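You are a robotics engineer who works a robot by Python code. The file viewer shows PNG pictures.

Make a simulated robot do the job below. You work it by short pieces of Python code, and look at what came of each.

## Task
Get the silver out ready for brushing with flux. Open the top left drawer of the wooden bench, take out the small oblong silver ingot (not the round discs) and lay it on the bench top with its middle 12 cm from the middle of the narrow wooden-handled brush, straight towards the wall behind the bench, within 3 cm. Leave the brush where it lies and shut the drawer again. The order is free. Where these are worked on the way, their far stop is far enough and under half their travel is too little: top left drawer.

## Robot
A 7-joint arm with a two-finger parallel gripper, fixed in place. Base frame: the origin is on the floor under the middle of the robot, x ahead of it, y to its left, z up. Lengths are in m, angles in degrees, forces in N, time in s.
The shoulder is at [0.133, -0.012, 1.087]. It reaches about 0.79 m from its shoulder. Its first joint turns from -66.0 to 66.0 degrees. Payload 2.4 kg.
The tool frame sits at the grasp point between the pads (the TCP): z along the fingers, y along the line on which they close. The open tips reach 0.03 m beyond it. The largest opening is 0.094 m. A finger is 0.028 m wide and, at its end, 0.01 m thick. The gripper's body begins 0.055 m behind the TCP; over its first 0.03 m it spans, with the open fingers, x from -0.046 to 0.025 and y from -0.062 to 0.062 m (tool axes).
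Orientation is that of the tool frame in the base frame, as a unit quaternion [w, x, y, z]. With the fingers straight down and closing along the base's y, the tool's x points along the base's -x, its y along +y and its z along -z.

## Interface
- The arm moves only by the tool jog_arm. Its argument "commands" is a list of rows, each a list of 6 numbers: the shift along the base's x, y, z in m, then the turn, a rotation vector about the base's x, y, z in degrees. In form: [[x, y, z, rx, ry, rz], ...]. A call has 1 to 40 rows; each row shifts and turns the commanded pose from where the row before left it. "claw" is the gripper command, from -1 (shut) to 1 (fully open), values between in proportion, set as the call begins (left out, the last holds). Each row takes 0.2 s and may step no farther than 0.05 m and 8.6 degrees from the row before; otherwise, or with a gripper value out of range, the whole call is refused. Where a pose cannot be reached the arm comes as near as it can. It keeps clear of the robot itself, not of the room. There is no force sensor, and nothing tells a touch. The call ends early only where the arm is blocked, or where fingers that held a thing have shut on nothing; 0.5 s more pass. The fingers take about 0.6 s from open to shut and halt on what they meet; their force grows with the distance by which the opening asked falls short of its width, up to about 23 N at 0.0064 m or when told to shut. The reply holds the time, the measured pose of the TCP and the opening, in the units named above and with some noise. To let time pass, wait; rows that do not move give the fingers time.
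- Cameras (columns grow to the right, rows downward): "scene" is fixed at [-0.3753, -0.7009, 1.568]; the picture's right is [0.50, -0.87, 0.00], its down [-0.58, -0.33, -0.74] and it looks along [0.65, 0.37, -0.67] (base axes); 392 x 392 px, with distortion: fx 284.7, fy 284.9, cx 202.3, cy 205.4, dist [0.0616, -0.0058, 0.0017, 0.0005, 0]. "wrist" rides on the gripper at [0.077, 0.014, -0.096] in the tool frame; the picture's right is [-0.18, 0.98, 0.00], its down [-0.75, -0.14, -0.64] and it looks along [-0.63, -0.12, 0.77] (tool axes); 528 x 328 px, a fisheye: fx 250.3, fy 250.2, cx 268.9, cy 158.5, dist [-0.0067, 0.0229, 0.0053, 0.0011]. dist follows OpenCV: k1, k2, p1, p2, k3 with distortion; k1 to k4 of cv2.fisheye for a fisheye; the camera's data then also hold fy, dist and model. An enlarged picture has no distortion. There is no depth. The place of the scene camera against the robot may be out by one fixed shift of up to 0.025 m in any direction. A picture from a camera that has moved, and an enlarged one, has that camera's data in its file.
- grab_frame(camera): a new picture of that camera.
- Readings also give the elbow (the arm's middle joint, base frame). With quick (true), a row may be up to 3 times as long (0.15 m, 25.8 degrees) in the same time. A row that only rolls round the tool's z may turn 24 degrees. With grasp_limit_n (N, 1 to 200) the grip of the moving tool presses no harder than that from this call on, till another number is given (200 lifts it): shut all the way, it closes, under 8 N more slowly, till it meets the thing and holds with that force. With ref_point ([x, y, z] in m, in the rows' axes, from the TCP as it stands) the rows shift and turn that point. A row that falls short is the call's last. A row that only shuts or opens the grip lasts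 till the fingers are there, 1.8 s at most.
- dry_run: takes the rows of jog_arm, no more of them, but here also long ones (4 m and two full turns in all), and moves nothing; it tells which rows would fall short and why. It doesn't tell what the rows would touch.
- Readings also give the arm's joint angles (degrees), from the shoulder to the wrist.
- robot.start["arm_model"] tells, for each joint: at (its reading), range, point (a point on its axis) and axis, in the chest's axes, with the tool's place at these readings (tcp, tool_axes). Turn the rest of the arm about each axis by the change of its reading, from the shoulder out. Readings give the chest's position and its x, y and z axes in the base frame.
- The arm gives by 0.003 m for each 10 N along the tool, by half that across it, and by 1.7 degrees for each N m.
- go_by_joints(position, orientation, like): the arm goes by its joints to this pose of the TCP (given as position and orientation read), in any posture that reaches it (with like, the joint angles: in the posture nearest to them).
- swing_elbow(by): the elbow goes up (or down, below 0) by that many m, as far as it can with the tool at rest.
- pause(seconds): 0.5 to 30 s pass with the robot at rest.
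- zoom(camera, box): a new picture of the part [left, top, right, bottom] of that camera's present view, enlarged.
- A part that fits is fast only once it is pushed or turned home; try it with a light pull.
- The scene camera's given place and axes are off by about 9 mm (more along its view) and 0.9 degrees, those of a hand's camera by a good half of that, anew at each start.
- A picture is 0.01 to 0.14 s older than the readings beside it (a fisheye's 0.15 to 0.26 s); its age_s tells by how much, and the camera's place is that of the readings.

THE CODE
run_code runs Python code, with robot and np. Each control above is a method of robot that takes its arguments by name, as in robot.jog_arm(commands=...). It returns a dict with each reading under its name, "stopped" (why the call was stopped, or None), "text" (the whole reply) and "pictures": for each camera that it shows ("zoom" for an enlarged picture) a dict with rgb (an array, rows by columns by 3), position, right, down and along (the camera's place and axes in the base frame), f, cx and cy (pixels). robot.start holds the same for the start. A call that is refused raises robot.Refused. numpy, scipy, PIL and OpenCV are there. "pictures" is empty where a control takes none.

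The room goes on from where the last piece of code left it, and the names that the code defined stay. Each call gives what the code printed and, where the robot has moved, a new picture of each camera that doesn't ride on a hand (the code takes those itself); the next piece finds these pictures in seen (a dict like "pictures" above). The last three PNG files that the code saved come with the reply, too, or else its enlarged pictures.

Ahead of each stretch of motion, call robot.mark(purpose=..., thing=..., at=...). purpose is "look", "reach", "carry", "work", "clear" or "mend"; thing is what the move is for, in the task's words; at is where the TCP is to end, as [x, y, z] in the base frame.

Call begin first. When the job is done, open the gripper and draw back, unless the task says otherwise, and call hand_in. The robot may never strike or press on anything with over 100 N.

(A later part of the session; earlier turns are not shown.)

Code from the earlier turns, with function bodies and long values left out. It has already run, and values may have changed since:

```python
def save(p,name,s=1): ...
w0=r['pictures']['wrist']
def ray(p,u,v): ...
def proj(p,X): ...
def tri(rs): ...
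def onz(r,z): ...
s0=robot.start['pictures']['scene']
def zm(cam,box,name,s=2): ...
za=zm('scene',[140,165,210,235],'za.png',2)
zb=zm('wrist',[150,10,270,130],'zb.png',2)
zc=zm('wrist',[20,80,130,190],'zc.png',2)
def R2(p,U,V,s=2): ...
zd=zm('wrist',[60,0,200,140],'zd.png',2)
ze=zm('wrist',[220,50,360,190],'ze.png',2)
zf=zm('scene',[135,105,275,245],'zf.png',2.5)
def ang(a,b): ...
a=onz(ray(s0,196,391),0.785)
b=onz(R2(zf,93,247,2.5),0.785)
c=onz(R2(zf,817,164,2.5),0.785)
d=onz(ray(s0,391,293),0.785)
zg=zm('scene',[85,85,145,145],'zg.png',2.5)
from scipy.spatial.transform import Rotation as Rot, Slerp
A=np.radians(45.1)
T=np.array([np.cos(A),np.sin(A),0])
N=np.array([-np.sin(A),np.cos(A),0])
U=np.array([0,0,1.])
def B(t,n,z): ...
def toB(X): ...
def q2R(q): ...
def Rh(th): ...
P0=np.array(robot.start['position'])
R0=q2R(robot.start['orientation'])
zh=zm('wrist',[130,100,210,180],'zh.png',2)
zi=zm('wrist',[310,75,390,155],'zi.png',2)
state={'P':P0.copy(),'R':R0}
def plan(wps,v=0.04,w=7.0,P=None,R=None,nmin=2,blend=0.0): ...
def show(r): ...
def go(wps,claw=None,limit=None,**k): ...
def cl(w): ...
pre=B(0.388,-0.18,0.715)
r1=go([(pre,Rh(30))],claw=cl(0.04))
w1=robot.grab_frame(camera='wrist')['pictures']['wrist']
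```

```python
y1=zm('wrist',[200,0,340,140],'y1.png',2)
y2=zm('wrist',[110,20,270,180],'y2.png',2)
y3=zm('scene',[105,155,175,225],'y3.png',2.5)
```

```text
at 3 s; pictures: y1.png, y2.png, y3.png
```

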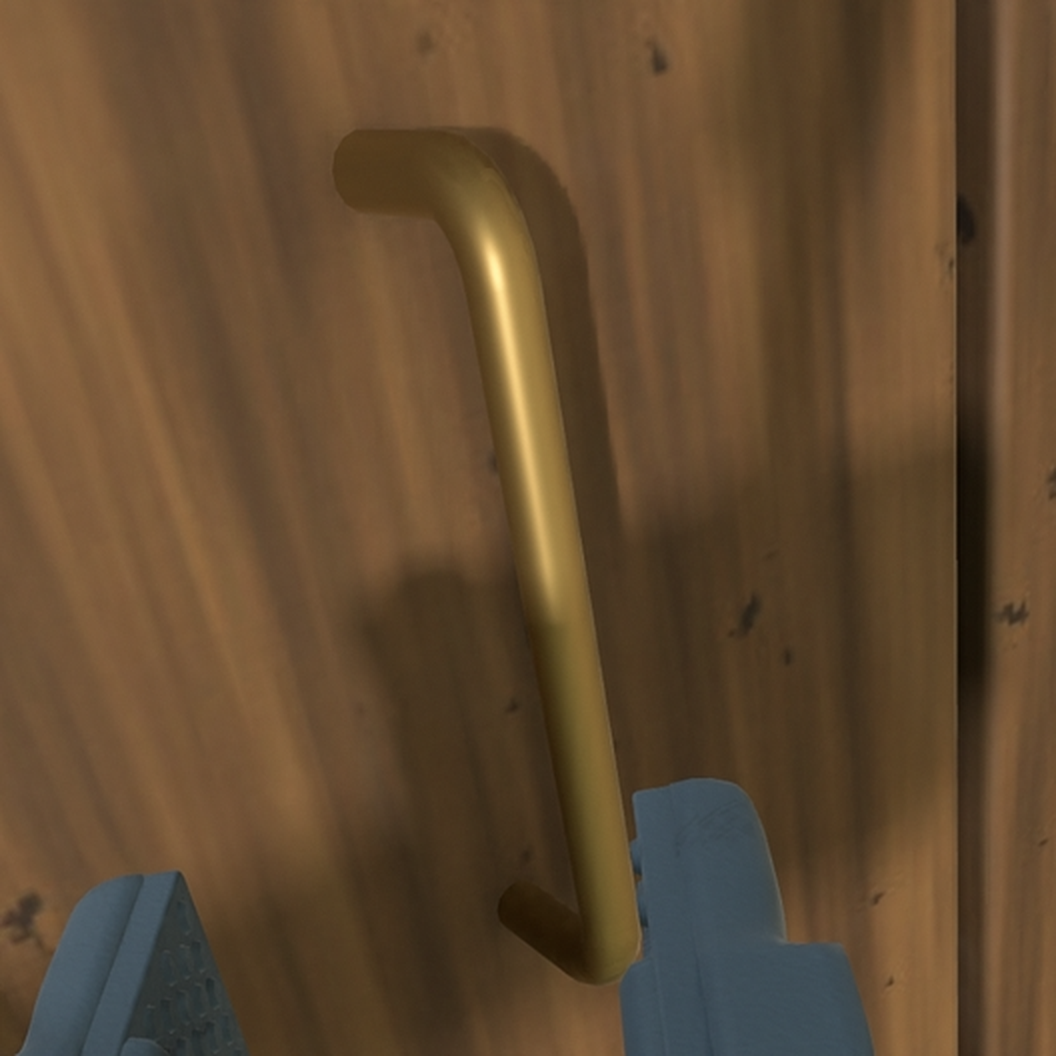

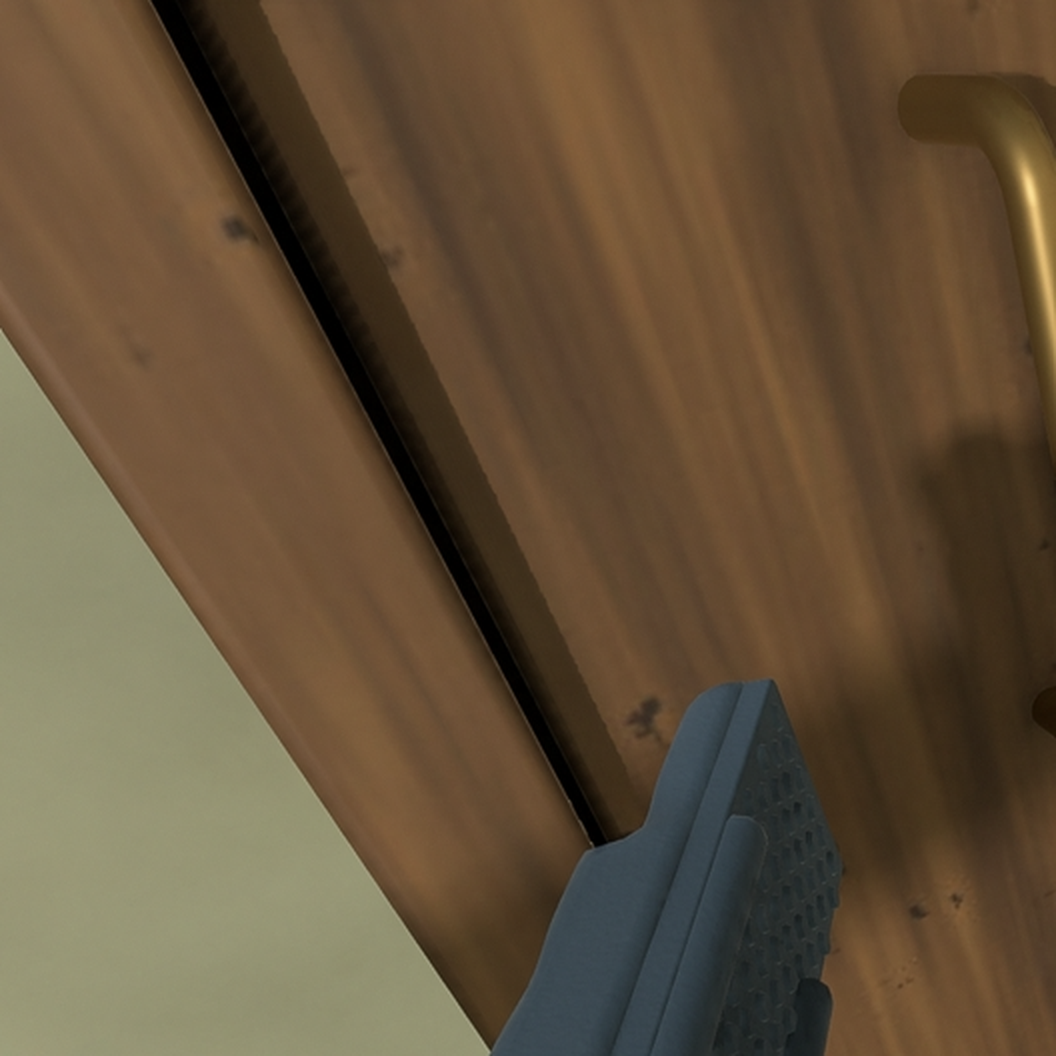

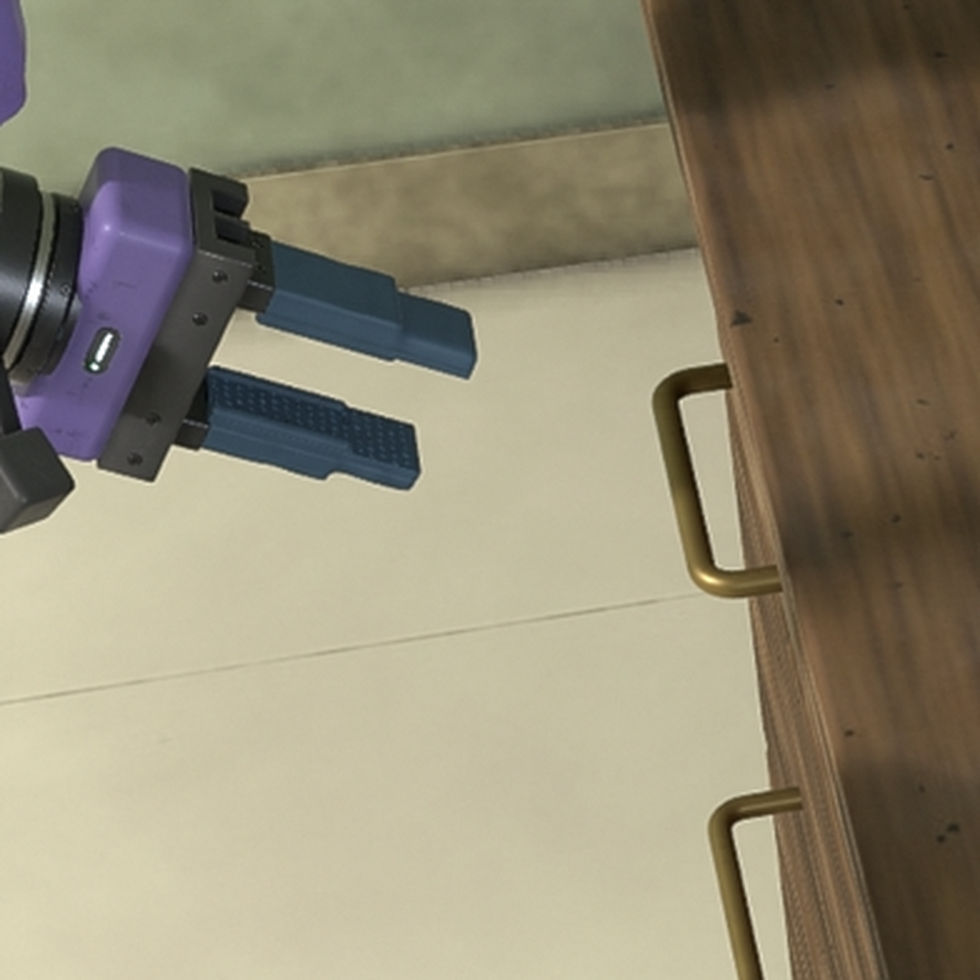

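```python
from scipy.optimize import least_squares
def pose(r): return (np.array(r['position']),q2R(r['orientation']))
H0=pose(robot.start); H1=pose(r1)
for p in (w0,zb,zc,zd,ze,zh,zi): p['H']=H0
for p in (w1,y1,y2): p['H']=H1
def px(U_,V_,s): return np.array([(U_+.5)/s-.5,(V_+.5)/s-.5])
obs=[] # (name,pic,uv,sigma_rad)
def ob(name,p,U_,V_,s=2,sig=0.0015): obs.append((name,p,px(U_,V_,s),sig))
ob('fn',y1,355,169,sig=.003);ob('fn',zb,330,638);ob('ff',y1,521,905,sig=.003);ob('ff',zb,714,858)
ob('cn',y1,484,173,sig=.003);ob('cn',zb,371,539);ob('cn',y3,704,588,2.5,.0007)
ob('cf',y1,614,976,sig=.003);ob('cf',zb,758,768);ob('cf',y3,659,385,2.5,.0007)
ob('k1',y2,236,228);ob('k1',zb,154,725)
ob('k2',y1,750,612);ob('k2',zb,636,724)
ob('k3',y1,658,60);ob('k3',zb,258,506)
ob('k4',y2,918,911);ob('k4',ze,134,580)
ob('k5',y2,957,900);ob('k5',ze,146,566)
ob('k7',y1,1014,613);ob('k7',zb,723,681)
ob('knot',y3,741,319,2.5,.0007);ob('knot',zd,709,769)
ob('kb',zf,556,602,2.5,.001);ob('kb',zc,466,611)
ob('kc',zf,503,829,2.5,.001)
ob('corner',zf,93,247,2.5,.001);ob('corner',ze,610,975,sig=.003)
ob('bend',za,589,106,2,.001);ob('bend',zc,892,660,sig=.003)
ob('bjoint',za,638,230,2,.001);ob('bjoint',zc,600,562,sig=.003)
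ob('bferr',za,676,322,2,.001);ob('bferr',zc,365,472,sig=.003)
ob('d3',w1,899,189,sig=.004);ob('d3',ze,423,140)
ob('d1',w1,676,345,sig=.004);ob('d1',ze,456,524)
obs=[o for o in obs if o[0]!='kc']
fob=[] # pic, hand pose, sx, y, uv
def fo(p,H,sx,y,U_,V_,s=2,sig=.003): fob.append((p,H,sx,y,px(U_,V_,s),sig))
fo(zh,H0,1,-.0471,637,316);fo(zh,H0,-1,-.0471,835,695);fo(zi,H0,1,.0471,289,303);fo(zi,H0,-1,.0471,295,793)
fo(y1,H1,1,-.0201,178,871);fo(y1,H1,1,.0201,632,792);fo(y2,H1,-1,-.0201,842,865)
fo(y3,H1,-1,.0201,415,424,2.5,.0008);fo(y3,H1,1,.0201,420,470,2.5,.0008);fo(zg,H0,1,-.0471,481,727,2.5,.0008)
def corr(p,x=None):
    x=cal if x is None else x
    q=dict(p)
    if 'H' in p:
        Rt=p['H'][1]; dp=Rt.apply(x[0:3]); dR=Rot.from_rotvec(Rt.apply(x[3:6]))
    else: dp=x[6:9]; dR=Rot.from_rotvec(x[9:12])
    q['position']=p['position']+dp
    for k in ('right','down','along'): q[k]=dR.apply(np.array(p[k]))
    return q
def bundle(verbose=True):
    global cal,PTS
    names=sorted(set(o[0] for o in obs))
    X0=[tri([ray(o[1],*o[2]) for o in obs if o[0]==n])[0] for n in names]
    x0=np.r_[np.zeros(12),0.012,0.03,0,np.ravel(X0)]
    def res(x):
        out=list(x[0:3]/.004)+list(x[3:6]/.007)+list(x[6:9]/.015)+list(x[9:12]/.012)+[(x[12]-.012)/.002,(x[13]-.03)/.001,x[14]/.001]
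        for n,p,uv,sig in obs:
            X=x[15+3*names.index(n):][:3]; o,d=ray(corr(p,x),*uv); e=(X-o)/np.linalg.norm(X-o); out+=list((e-d)/sig)
        for p,H,sx,y,uv,sig in fob:
            X=H[0]+H[1].apply([sx*x[12],y+np.sign(y)*x[14],x[13]]); o,d=ray(corr(p,x),*uv); e=(X-o)/np.linalg.norm(X-o); out+=list((e-d)/sig)
        return np.array(out)
    s=least_squares(res,x0,loss='soft_l1',f_scale=1.5,x_scale=0.01)
    cal=s.x[:15]; PTS={n:s.x[15+3*i:][:3] for i,n in enumerate(names)}
    e=np.linalg.norm(s.fun[15:].reshape(-1,3),axis=1)
    print('wrist',cal[:3],np.degrees(cal[3:6]),'scene',cal[6:9],np.degrees(cal[9:12]),cal[12:])
    for n in names: print(n,toB(PTS[n]),[round(float(e[i]),1) for i,o in enumerate(obs) if o[0]==n])
    print(e[len(obs):])
bundle()
```

```text
wrist [ 0.0031  0.0076 -0.0017] [-0.1686 -0.7332 -0.4075] scene [ 0.0055  0.011  -0.0146] [-0.7277 -0.2868  0.7145] [0.014  0.0296 0.001 ]
bend [ 0.2838 -0.46    0.7839] [0.9, 1.1]
bferr [ 0.1373 -0.4598  0.7895] [0.2, 0.3]
bjoint [ 0.1975 -0.4602  0.7875] [0.5, 0.6]
cf [ 0.458  -0.2838  0.6405] [0.4, 0.4, 0.4]
cn [ 0.3397 -0.2854  0.6389] [0.8, 1.0, 0.7]
corner [ 0.6485 -0.3012  0.7786] [0.4, 0.3]
d1 [ 0.6239 -0.3198  0.5311] [0.5, 0.3]
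d3 [ 0.6324 -0.328   0.0632] [0.4, 0.2]
ff [ 0.4605 -0.3183  0.6389] [0.9, 0.8]
fn [ 0.3399 -0.3175  0.6412] [1.2, 1.3]
k1 [ 0.3281 -0.3004  0.748 ] [0.0, 0.0]
k2 [ 0.4251 -0.3222  0.5789] [0.3, 0.7]
k3 [ 0.3322 -0.2818  0.614 ] [1.1, 38.5]
k4 [ 0.4975 -0.3204  0.6841] [0.2, 0.4]
k5 [ 0.5002 -0.3207  0.6737] [0.0, 0.1]
k7 [ 0.4477 -0.3211  0.514 ] [0.0, 0.0]
kb [ 0.1529 -0.5254  0.7782] [0.1, 0.0]
knot [ 0.3047 -0.3052  0.7781] [0.2, 0.1]
[0.6385 0.8469 0.7662 2.7642 0.2032 1.268  0.7601 1.0824 0.5246 0.4753]
at 3 s; pictures: none, as the robot has not moved
```

```python
obs=[o for o in obs if o[0]!='k3']; fob.pop(3); bundle()
bar=(PTS['cn']+PTS['cf'])/2; print('bar',toB(bar))
RH=Rh(30); ZH=RH.apply([0,0,1])
G=bar-0.014*ZH
robot.mark(purpose='reach',thing='top left drawer',at=[float(x) for x in G])
r2=go([(G-0.045*ZH,RH),(G,RH)],claw=cl(0.032),v=0.022,blend=0.7)
w2=robot.grab_frame(camera='wrist')['pictures']['wrist']; w2['H']=pose(r2); save(w2,'w2.png',2)
x1=zm('scene',[125,160,185,220],'x1.png',2.5)
```

```text
wrist [ 0.0021  0.0077 -0.0019] [-0.2453 -0.5916 -0.1232] scene [ 0.0048  0.014  -0.0164] [-0.5923 -0.1897  0.4894] [0.0135 0.0294 0.001 ]
bend [ 0.2825 -0.4586  0.7837] [0.9, 1.2]
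bferr [ 0.1361 -0.4578  0.7893] [0.1, 0.2]
bjoint [ 0.1962 -0.4585  0.7873] [0.4, 0.6]
cf [ 0.4572 -0.2829  0.6413] [0.6, 0.5, 0.6]
cn [ 0.3395 -0.2841  0.6393] [0.4, 0.6, 0.5]
corner [ 0.6472 -0.3016  0.7788] [0.4, 0.4]
d1 [ 0.6216 -0.3185  0.5337] [0.4, 0.2]
d3 [ 0.6274 -0.3229  0.0786] [0.5, 0.2]
ff [ 0.4595 -0.317   0.6399] [0.8, 0.7]
fn [ 0.3395 -0.3158  0.6419] [0.7, 0.8]
k1 [ 0.3279 -0.2994  0.7478] [0.3, 0.7]
k2 [ 0.4243 -0.3202  0.5806] [0.1, 0.2]
k4 [ 0.4963 -0.3196  0.6848] [0.3, 0.5]
k5 [ 0.499  -0.3197  0.6745] [0.0, 0.0]
k7 [ 0.4466 -0.3187  0.5167] [0.2, 0.4]
kb [ 0.1514 -0.5233  0.7778] [0.1, 0.1]
knot [ 0.304  -0.3042  0.7781] [0.3, 0.2]
[0.4139 0.1311 1.2059 0.0727 0.913  0.6359 0.761  0.9068 0.4735]
bar [ 0.3984 -0.2835  0.6403]
t 4.7 stopped None pos [0.4752 0.0888 0.6475] B [ 0.3983 -0.2739  0.6475] err [-0.     -0.0025  0.0002] rerr [-0.0465 -0.1777 -0.2141] w 0.0324 q [4.2, -49.2, 106.0, 71.5, -88.5, 60.1, 87.3] elbow [ 0.3586 -0.1026  1.0157]
at 5 s; pictures: scene, w2.png, x1.png
```

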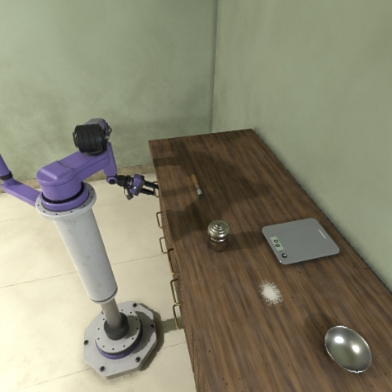

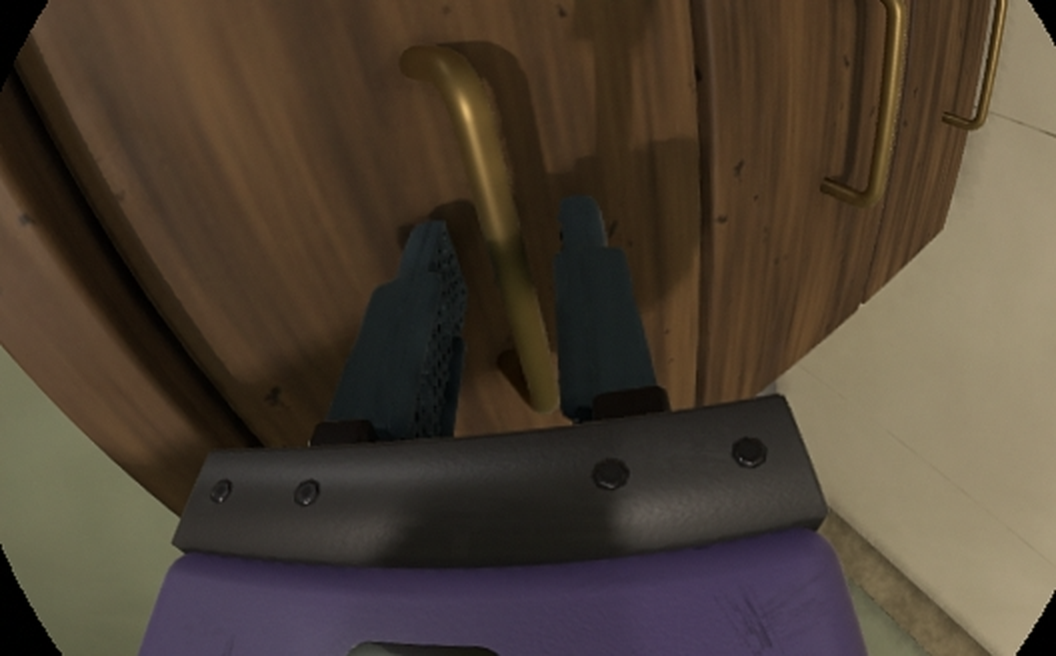

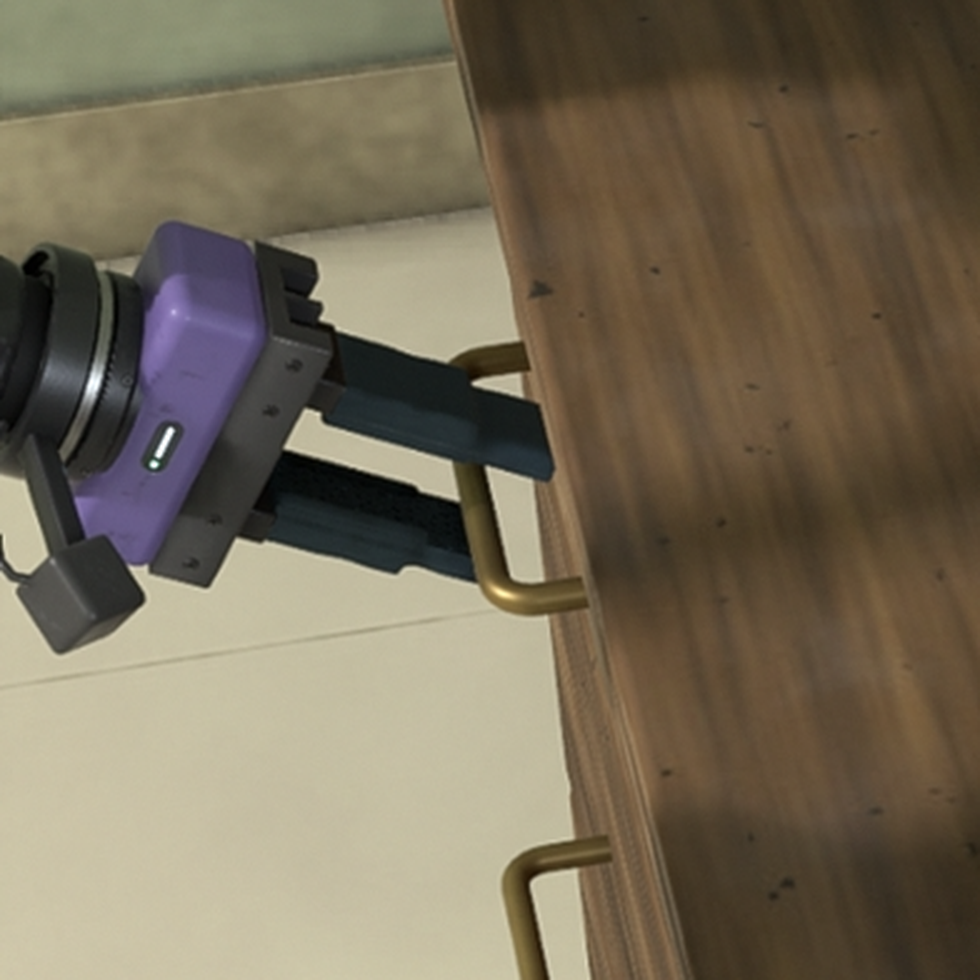

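```python
print(proj(corr(w2),[PTS[k] for k in ('fn','cn','cf','ff')])*2)
tgt=G+0.26*N
robot.mark(purpose='work',thing='top left drawer',at=[float(x) for x in tgt])
r=robot.jog_arm(commands=[[0,0,0,0,0,0]],claw=-1); show(r)
wg=robot.grab_frame(camera='wrist')['pictures']['wrist']; wg['H']=pose(r); save(wg,'wg.png',2)
if 0.005<r['gripper_width']<0.018:
    r3=go([(tgt,RH)],v=0.02)
    w3=robot.grab_frame(camera='wrist')['pictures']['wrist']; w3['H']=pose(r3); save(w3,'w3.png',2)
    x2=zm('scene',[80,135,200,255],'x2.png',2.5)
```

```text
[[410.2284  66.7817]
 [460.1344  71.2778]
 [548.4132 418.0954]
 [509.0714 366.6625]]
t 5.6 stopped None pos [0.4739 0.0889 0.6488] B [ 0.3975 -0.2729  0.6488] err [-0.0009 -0.0015  0.0015] rerr [-0.2415  0.1423 -0.0069] w 0.0098 q [4.0, -49.2, 106.0, 71.6, -88.4, 60.1, 87.0] elbow [ 0.3567 -0.0983  1.0113]
t 8.8 stopped None pos [0.2932 0.2726 0.6476] B [ 0.4001 -0.0153  0.6476] err [ 0.0017 -0.0039  0.0003] rerr [-0.6932  0.0456 -0.3459] w 0.0098 q [-27.4, -53.6, 107.3, 64.2, -50.1, 65.6, 82.0] elbow [0.3475 0.1176 1.0109]
at 9 s; pictures: scene, wg.png, w3.png, x2.png
```

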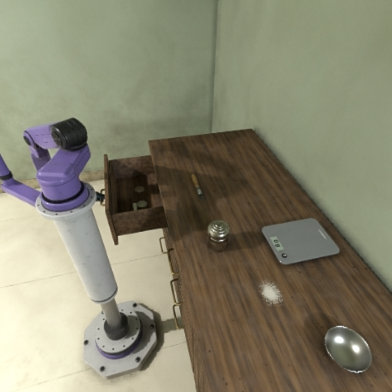

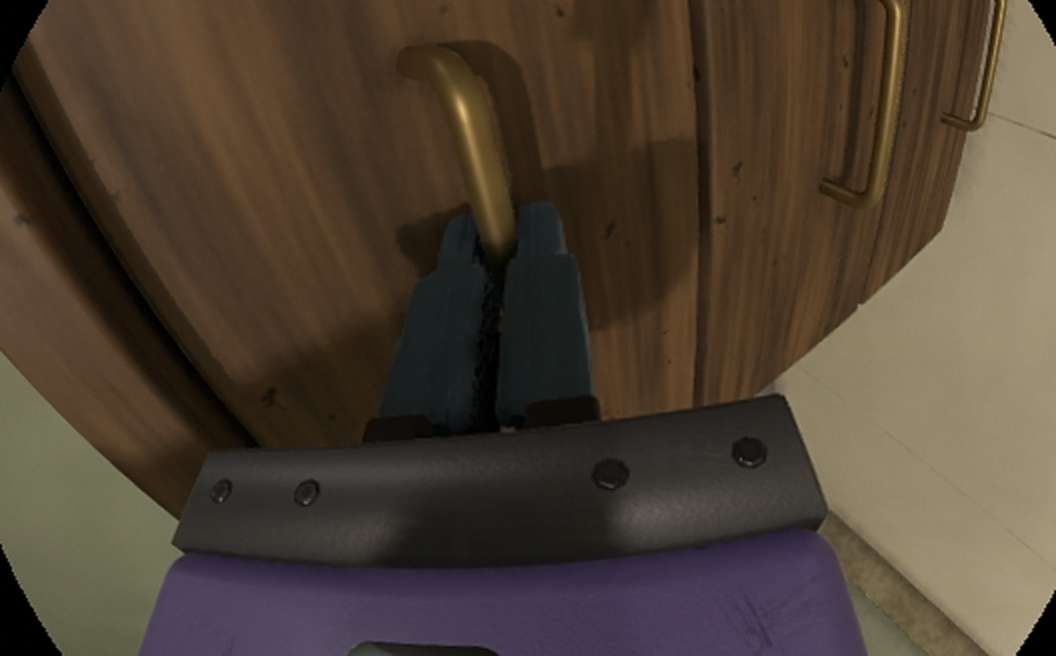

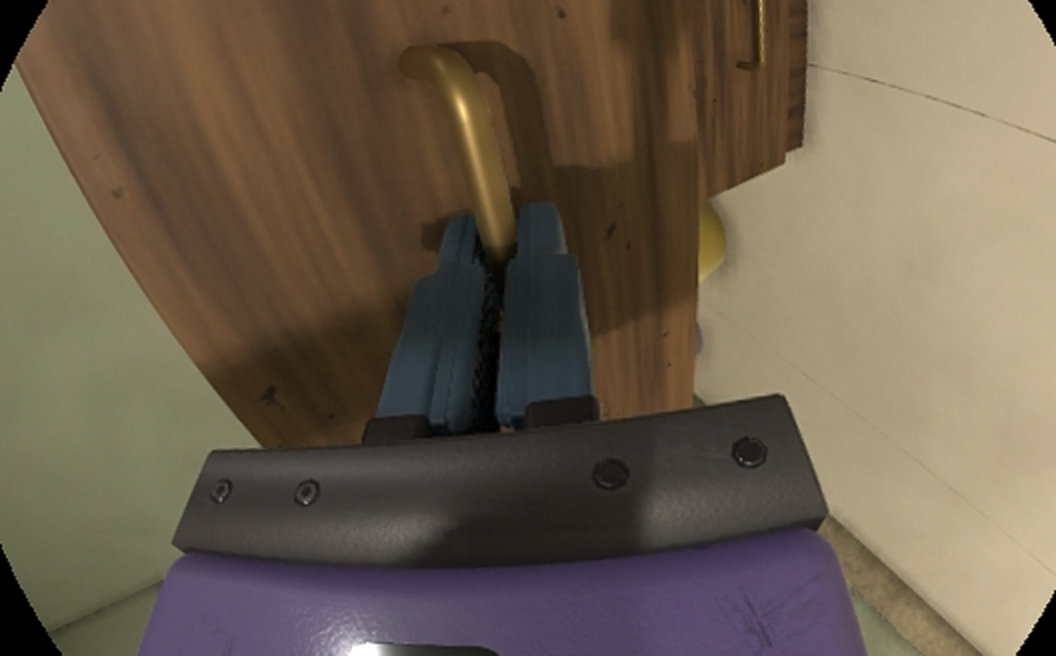

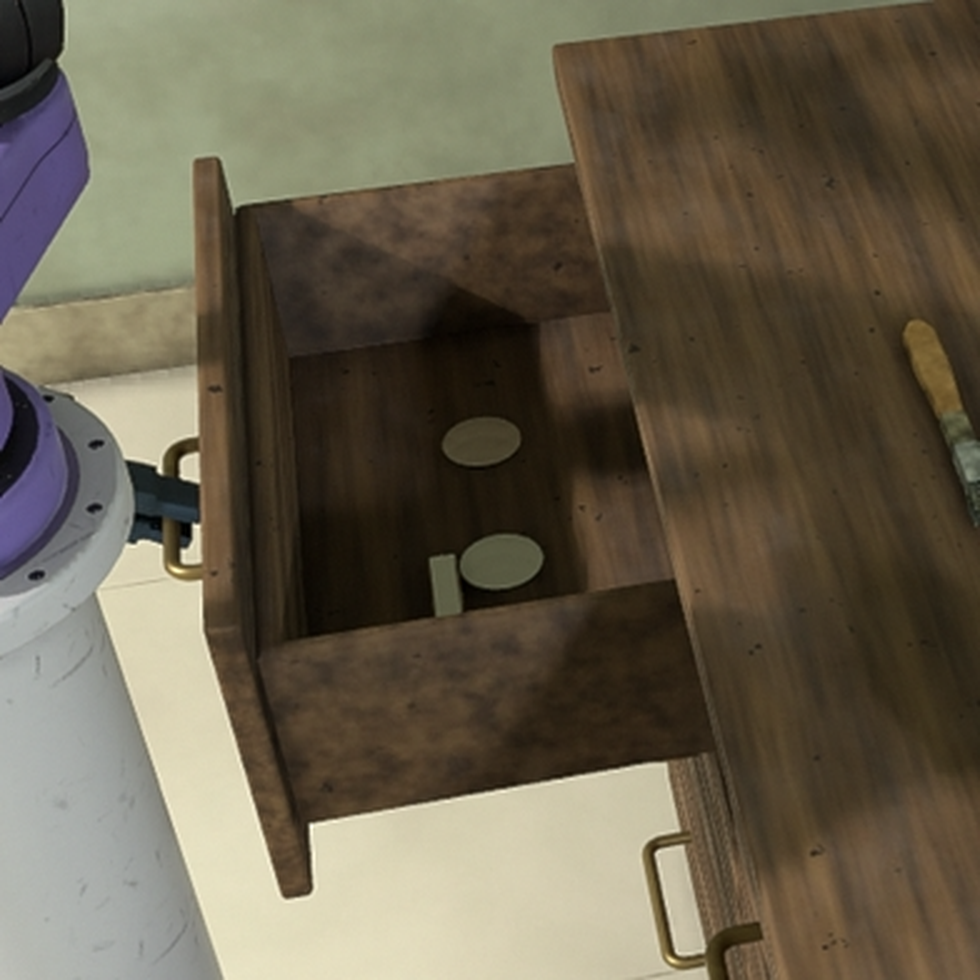

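```python
robot.mark(purpose='work',thing='top left drawer',at=[float(x) for x in G+0.38*N])
prev=np.array(r3['position'])@N
for i in range(6):
    r4=go([(state['P']+0.02*N,RH)],v=0.02,limit=16)
    now=np.array(r4['position'])@N
    lag=state['P']@N-now
    if r4['stopped'] or lag>0.0062 or now-prev<0.0175: break
    prev=now
w4=robot.grab_frame(camera='wrist')['pictures']['wrist']; w4['H']=pose(r4); save(w4,'w4.png',2)
x3=zm('scene',[65,135,185,255],'x3.png',2.5)
```

```text
t 9.7 stopped None pos [0.2766 0.285  0.6482] B [0.3971 0.0052 0.6482] err [-0.0012 -0.0034  0.0009] rerr [-0.3796 -0.192   0.0014] w 0.0099 q [-30.1, -53.3, 107.8, 62.0, -47.8, 67.0, 81.1] elbow [0.3387 0.1318 1.0078]
t 10.6 stopped None pos [0.2631 0.2993 0.6488] B [0.3977 0.0249 0.6488] err [-0.0006 -0.0037  0.0015] rerr [-0.5473 -0.0467 -0.1264] w 0.0099 q [-32.7, -52.5, 108.4, 59.5, -45.4, 68.6, 79.8] elbow [0.3351 0.1476 1.0023]
t 11.5 stopped None pos [0.2504 0.3125 0.6484] B [0.3981 0.0432 0.6484] err [-0.0003 -0.0054  0.0011] rerr [-0.4625  0.1578 -0.1037] w 0.0099 q [-35.3, -51.6, 108.9, 57.0, -43.2, 70.2, 78.5] elbow [0.3312 0.1556 1.0018]
t 12.3 stopped None pos [0.2351 0.3268 0.6484] B [0.3974 0.0641 0.6484] err [-0.0009 -0.0045  0.0011] rerr [-0.4559 -0.0087 -0.1045] w 0.0099 q [-38.3, -50.3, 109.8, 53.7, -41.1, 72.3, 77.1] elbow [0.3261 0.1669 0.9985]
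t 13.1 stopped None pos [0.2262 0.3367 0.652 ] B [0.3982 0.0774 0.652 ] err [-0.0002 -0.0112  0.0047] rerr [-1.7792 -1.0834 -0.5143] w 0.0099 q [-41.0, -48.6, 110.9, 50.6, -39.9, 75.8, 76.1] elbow [0.3223 0.1746 0.9912]
at 13 s; pictures: scene, w4.png, x3.png
```

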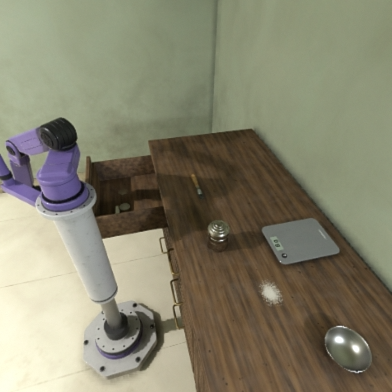

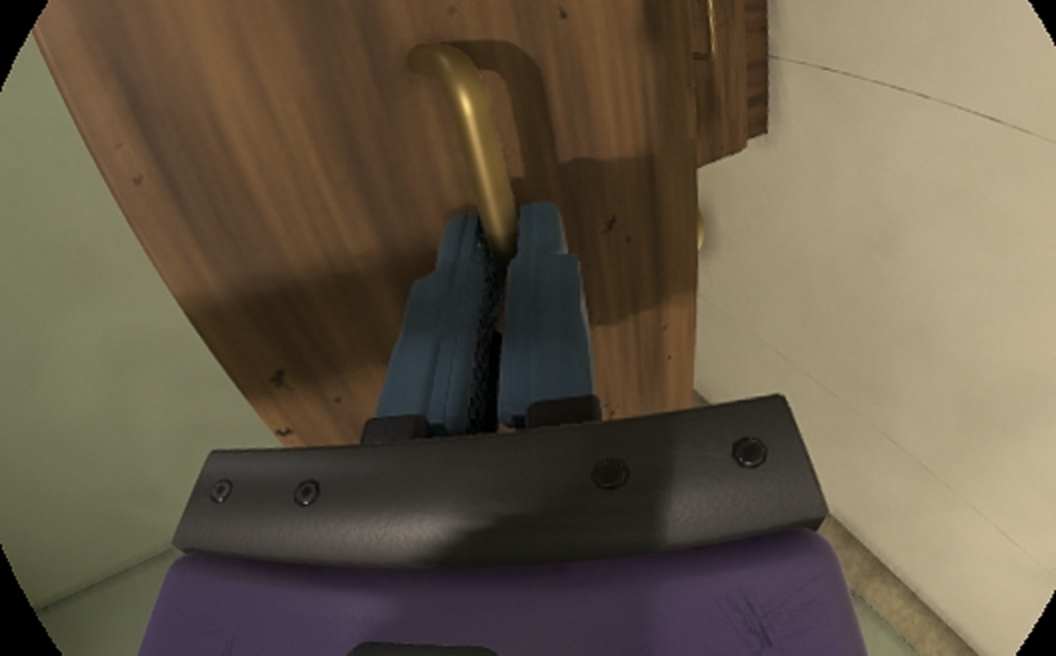

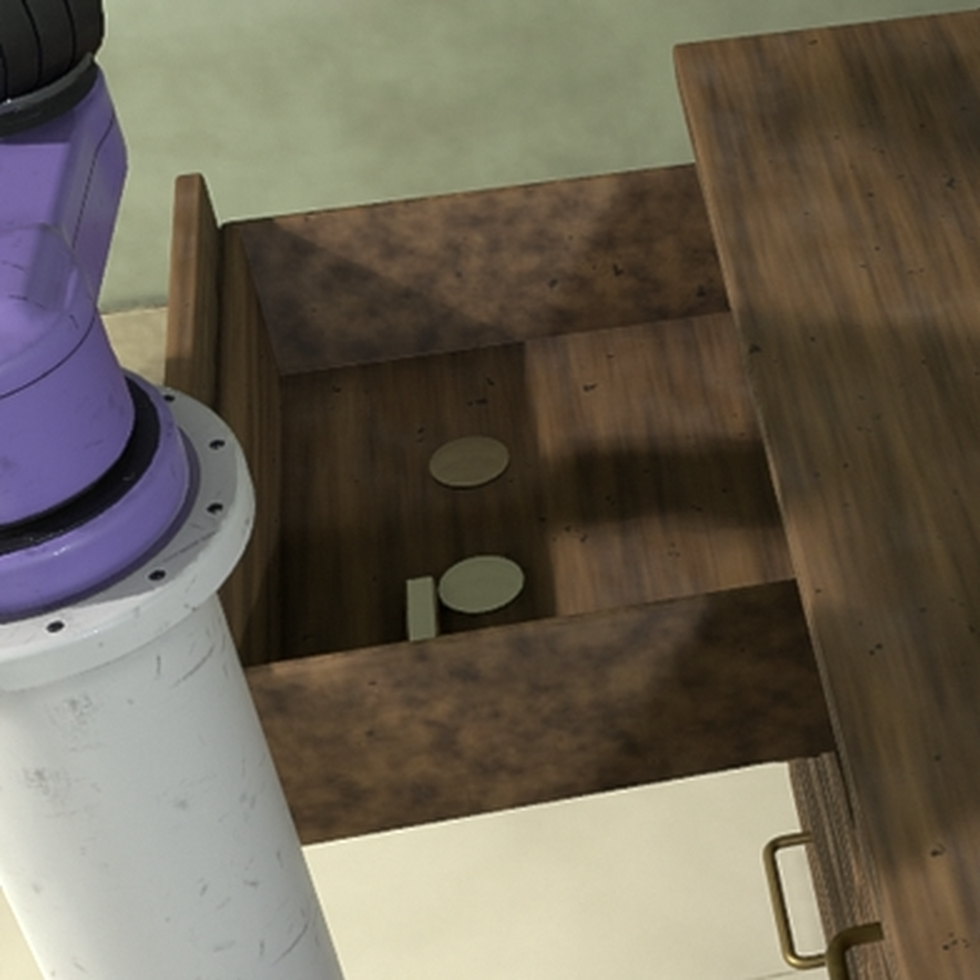

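```python
def C2(p,U_,V_,s=2): return R2(corr(p),U_,V_,s)
def ont(r,t): o,d=r; return o+d*(t-o@T)/(d@T)
def onn(r,n): o,d=r; return o+d*(n-o@N)/(d@N)
print('front top far',toB(onz(C2(x2,195,158,2.5),0.74)),toB(onz(C2(x3,177,176,2.5),0.74)),'near',toB(onz(C2(x2,205,630,2.5),0.74)))
for z in (0.70,0.715): print('side tops',toB(onz(C2(x2,240,207,2.5),z)),toB(onz(C2(x2,262,655,2.5),z)))
for t in (0.585,0.595): print('floor far',toB(ont(C2(x3,281,376,2.5),t)))
for z in (0.56,0.57,0.58): print('ingot',toB(onz(C2(x3,419,578,2.5),z)),toB(onz(C2(x3,423,638,2.5),z)),'disc',toB(onz(C2(x3,481,584,2.5),z)),toB(onz(C2(x3,439,590,2.5),z)))
RD=Rh(90)
wps=[(B(0.398,0.125,0.675),RH),(B(0.395,0.11,0.80),Rh(48)),(B(0.38,0.0,0.835),Rh(72)),(B(0.36,-0.11,0.80),RD)]
rows=plan(wps,v=0.035,blend=1.2); print(len(rows)); print(robot.dry_run(commands=rows+[list(map(float,B(0,0,-0.21)))+[0,0,0]])['text'])
```

```text
front top far [ 0.6285 -0.0654  0.74  ] [0.6277 0.0197 0.74  ] near [ 0.1745 -0.0652  0.74  ]
side tops [ 0.6281 -0.0854  0.7   ] [ 0.1933 -0.0859  0.7   ]
side tops [ 0.6038 -0.0878  0.715 ] [ 0.1767 -0.0883  0.715 ]
floor far [ 0.585  -0.0143  0.6064]
floor far [ 0.595  -0.0127  0.5993]
ingot [ 0.4137 -0.0876  0.56  ] [ 0.3573 -0.0877  0.56  ] disc [ 0.3985 -0.125   0.56  ] [ 0.3992 -0.0993  0.56  ]
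ingot [ 0.402 -0.089  0.57 ] [ 0.3461 -0.089   0.57  ] disc [ 0.3869 -0.126   0.57  ] [ 0.3877 -0.1005  0.57  ]
ingot [ 0.3903 -0.0904  0.58  ] [ 0.335  -0.0904  0.58  ] disc [ 0.3753 -0.127   0.58  ] [ 0.3761 -0.1017  0.58  ]
13
every row is in reach
at 13 s; pictures: scene
```

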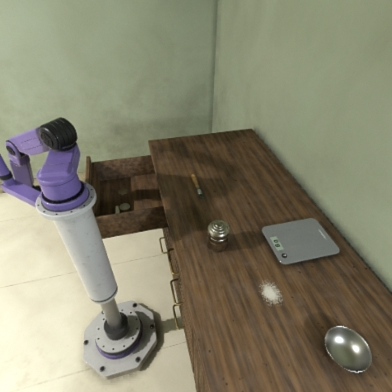

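```python
hov=B(0.345,-0.095,0.765)
robot.mark(purpose='clear',thing='top left drawer',at=[float(x) for x in state['P']])
r=robot.jog_arm(commands=[[0,0,0,0,0,0]],claw=cl(0.04),grasp_limit_n=200); show(r)
w5a=robot.grab_frame(camera='wrist')['pictures']['wrist']; w5a['H']=pose(r); save(w5a,'w5a.png',2)
assert r['gripper_width']>0.03
robot.mark(purpose='reach',thing='silver ingot',at=[float(x) for x in hov])
wps=[(B(0.398,0.125,0.675),RH),(B(0.395,0.11,0.79),Rh(48)),(B(0.375,0.01,0.825),Rh(70)),(B(0.35,-0.08,0.81),Rh(86)),(hov,RD)]
r5=go(wps,v=0.035,blend=1.0)
w5=robot.grab_frame(camera='wrist')['pictures']['wrist']; w5['H']=pose(r5); save(w5,'w5.png',2)
v1=zm('wrist',[200,0,320,120],'v1.png',2); v1['H']=pose(r5)
```

```text
t 13.9 stopped None pos [0.2168 0.3446 0.6487] B [0.3971 0.0897 0.6487] err [-0.0012  0.0011  0.0014] rerr [-0.3415 -0.2836  0.0543] w 0.0398 q [-42.1, -48.5, 111.2, 49.2, -39.2, 75.1, 75.9] elbow [0.3179 0.1768 0.9921]
t 16.9 stopped None pos [0.311  0.1763 0.7642] B [ 0.3444 -0.0958  0.7642] err [-0.0006 -0.0008 -0.0008] rerr [0.2118 0.0879 0.3337] w 0.0398 q [23.7, -74.5, 62.4, 117.6, -53.9, -0.2, 59.3] elbow [ 0.3171 -0.0976  1.232 ]
at 17 s; pictures: scene, w5a.png, w5.png, v1.png
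```

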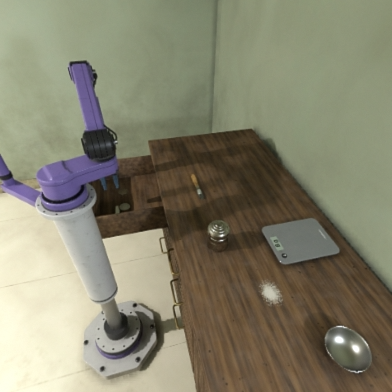

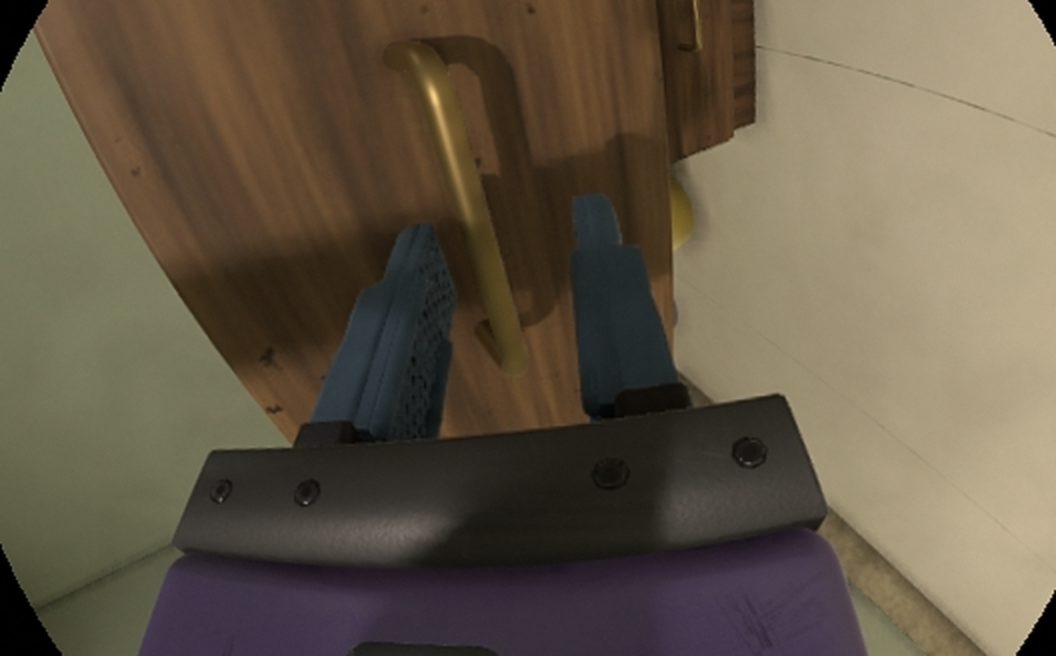

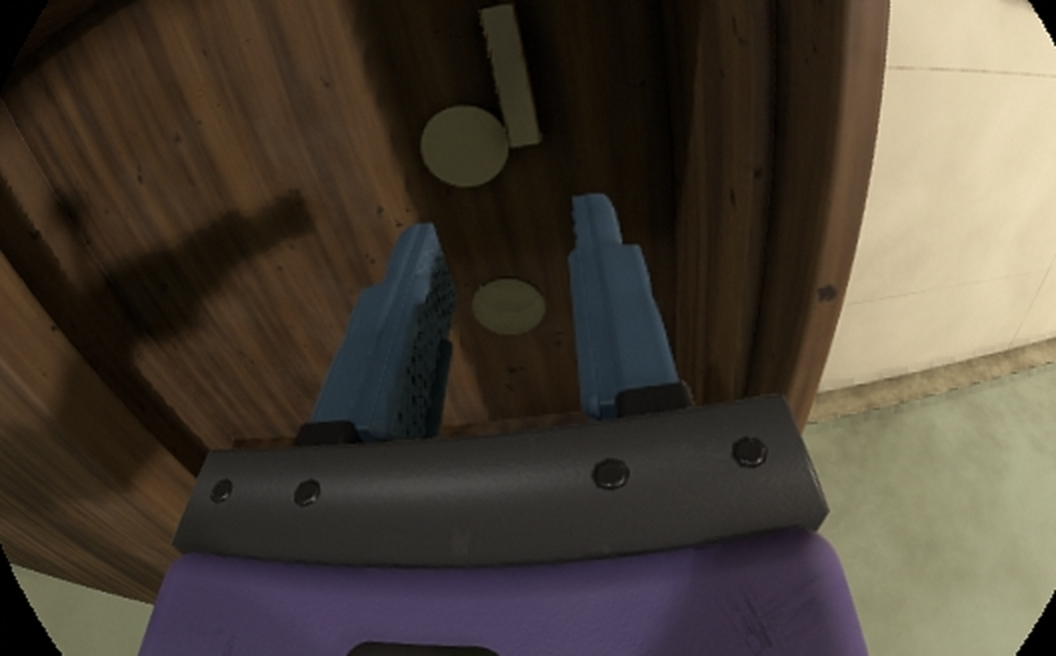

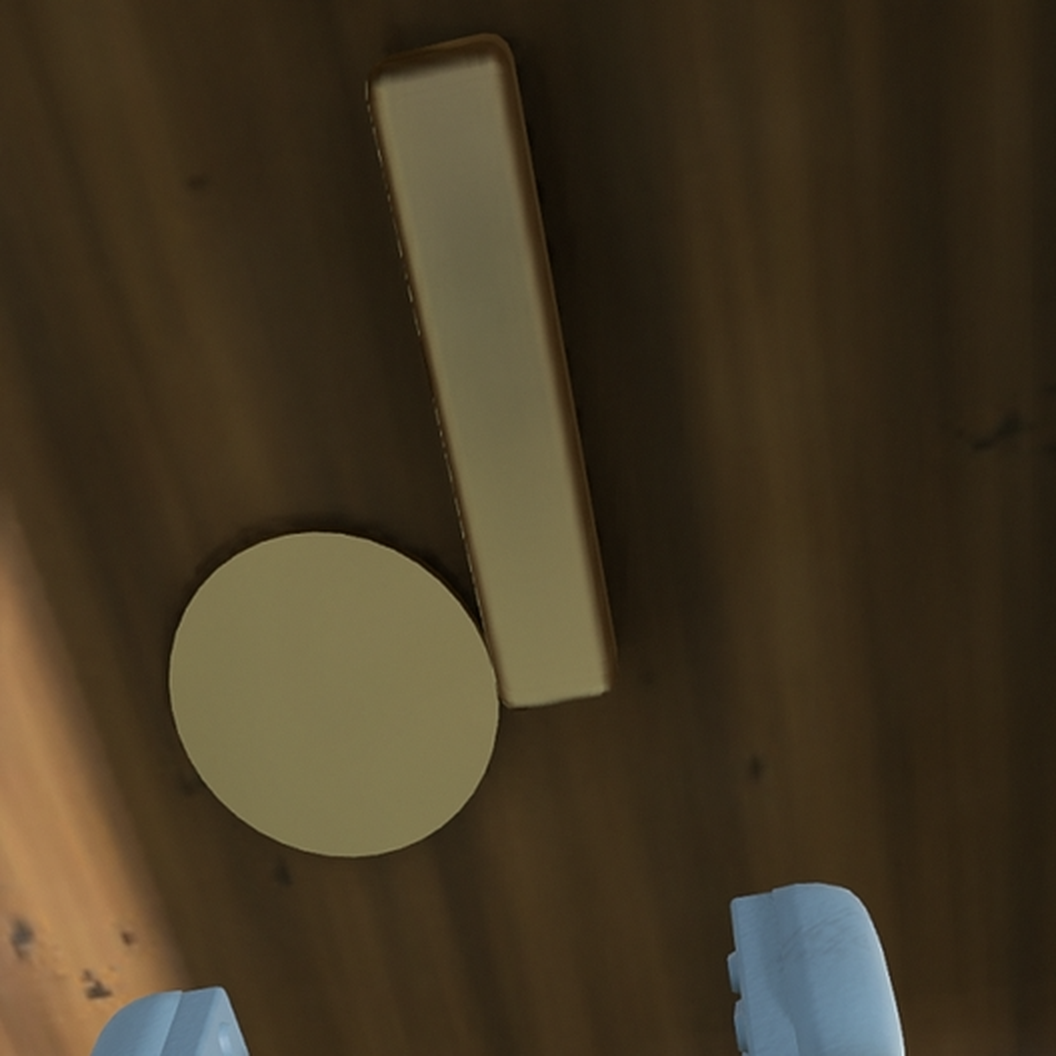

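```python
def bright(p,name,s,g=0.6):
    a=(255*(np.asarray(p['rgb'])/255.)**g).astype('uint8'); save({'rgb':a},name,s)
v2=robot.zoom(camera='scene',box=[100,176,145,221])['pictures']['zoom']; bright(v2,'v2.png',2.5)
v3=robot.zoom(camera='wrist',box=[150,45,320,215])['pictures']['zoom']; v3['H']=pose(r5); bright(v3,'v3.png',2)
bright(x3,'x3b.png',2.5)
```

```text
at 17 s; pictures: v2.png, v3.png, x3b.png
```

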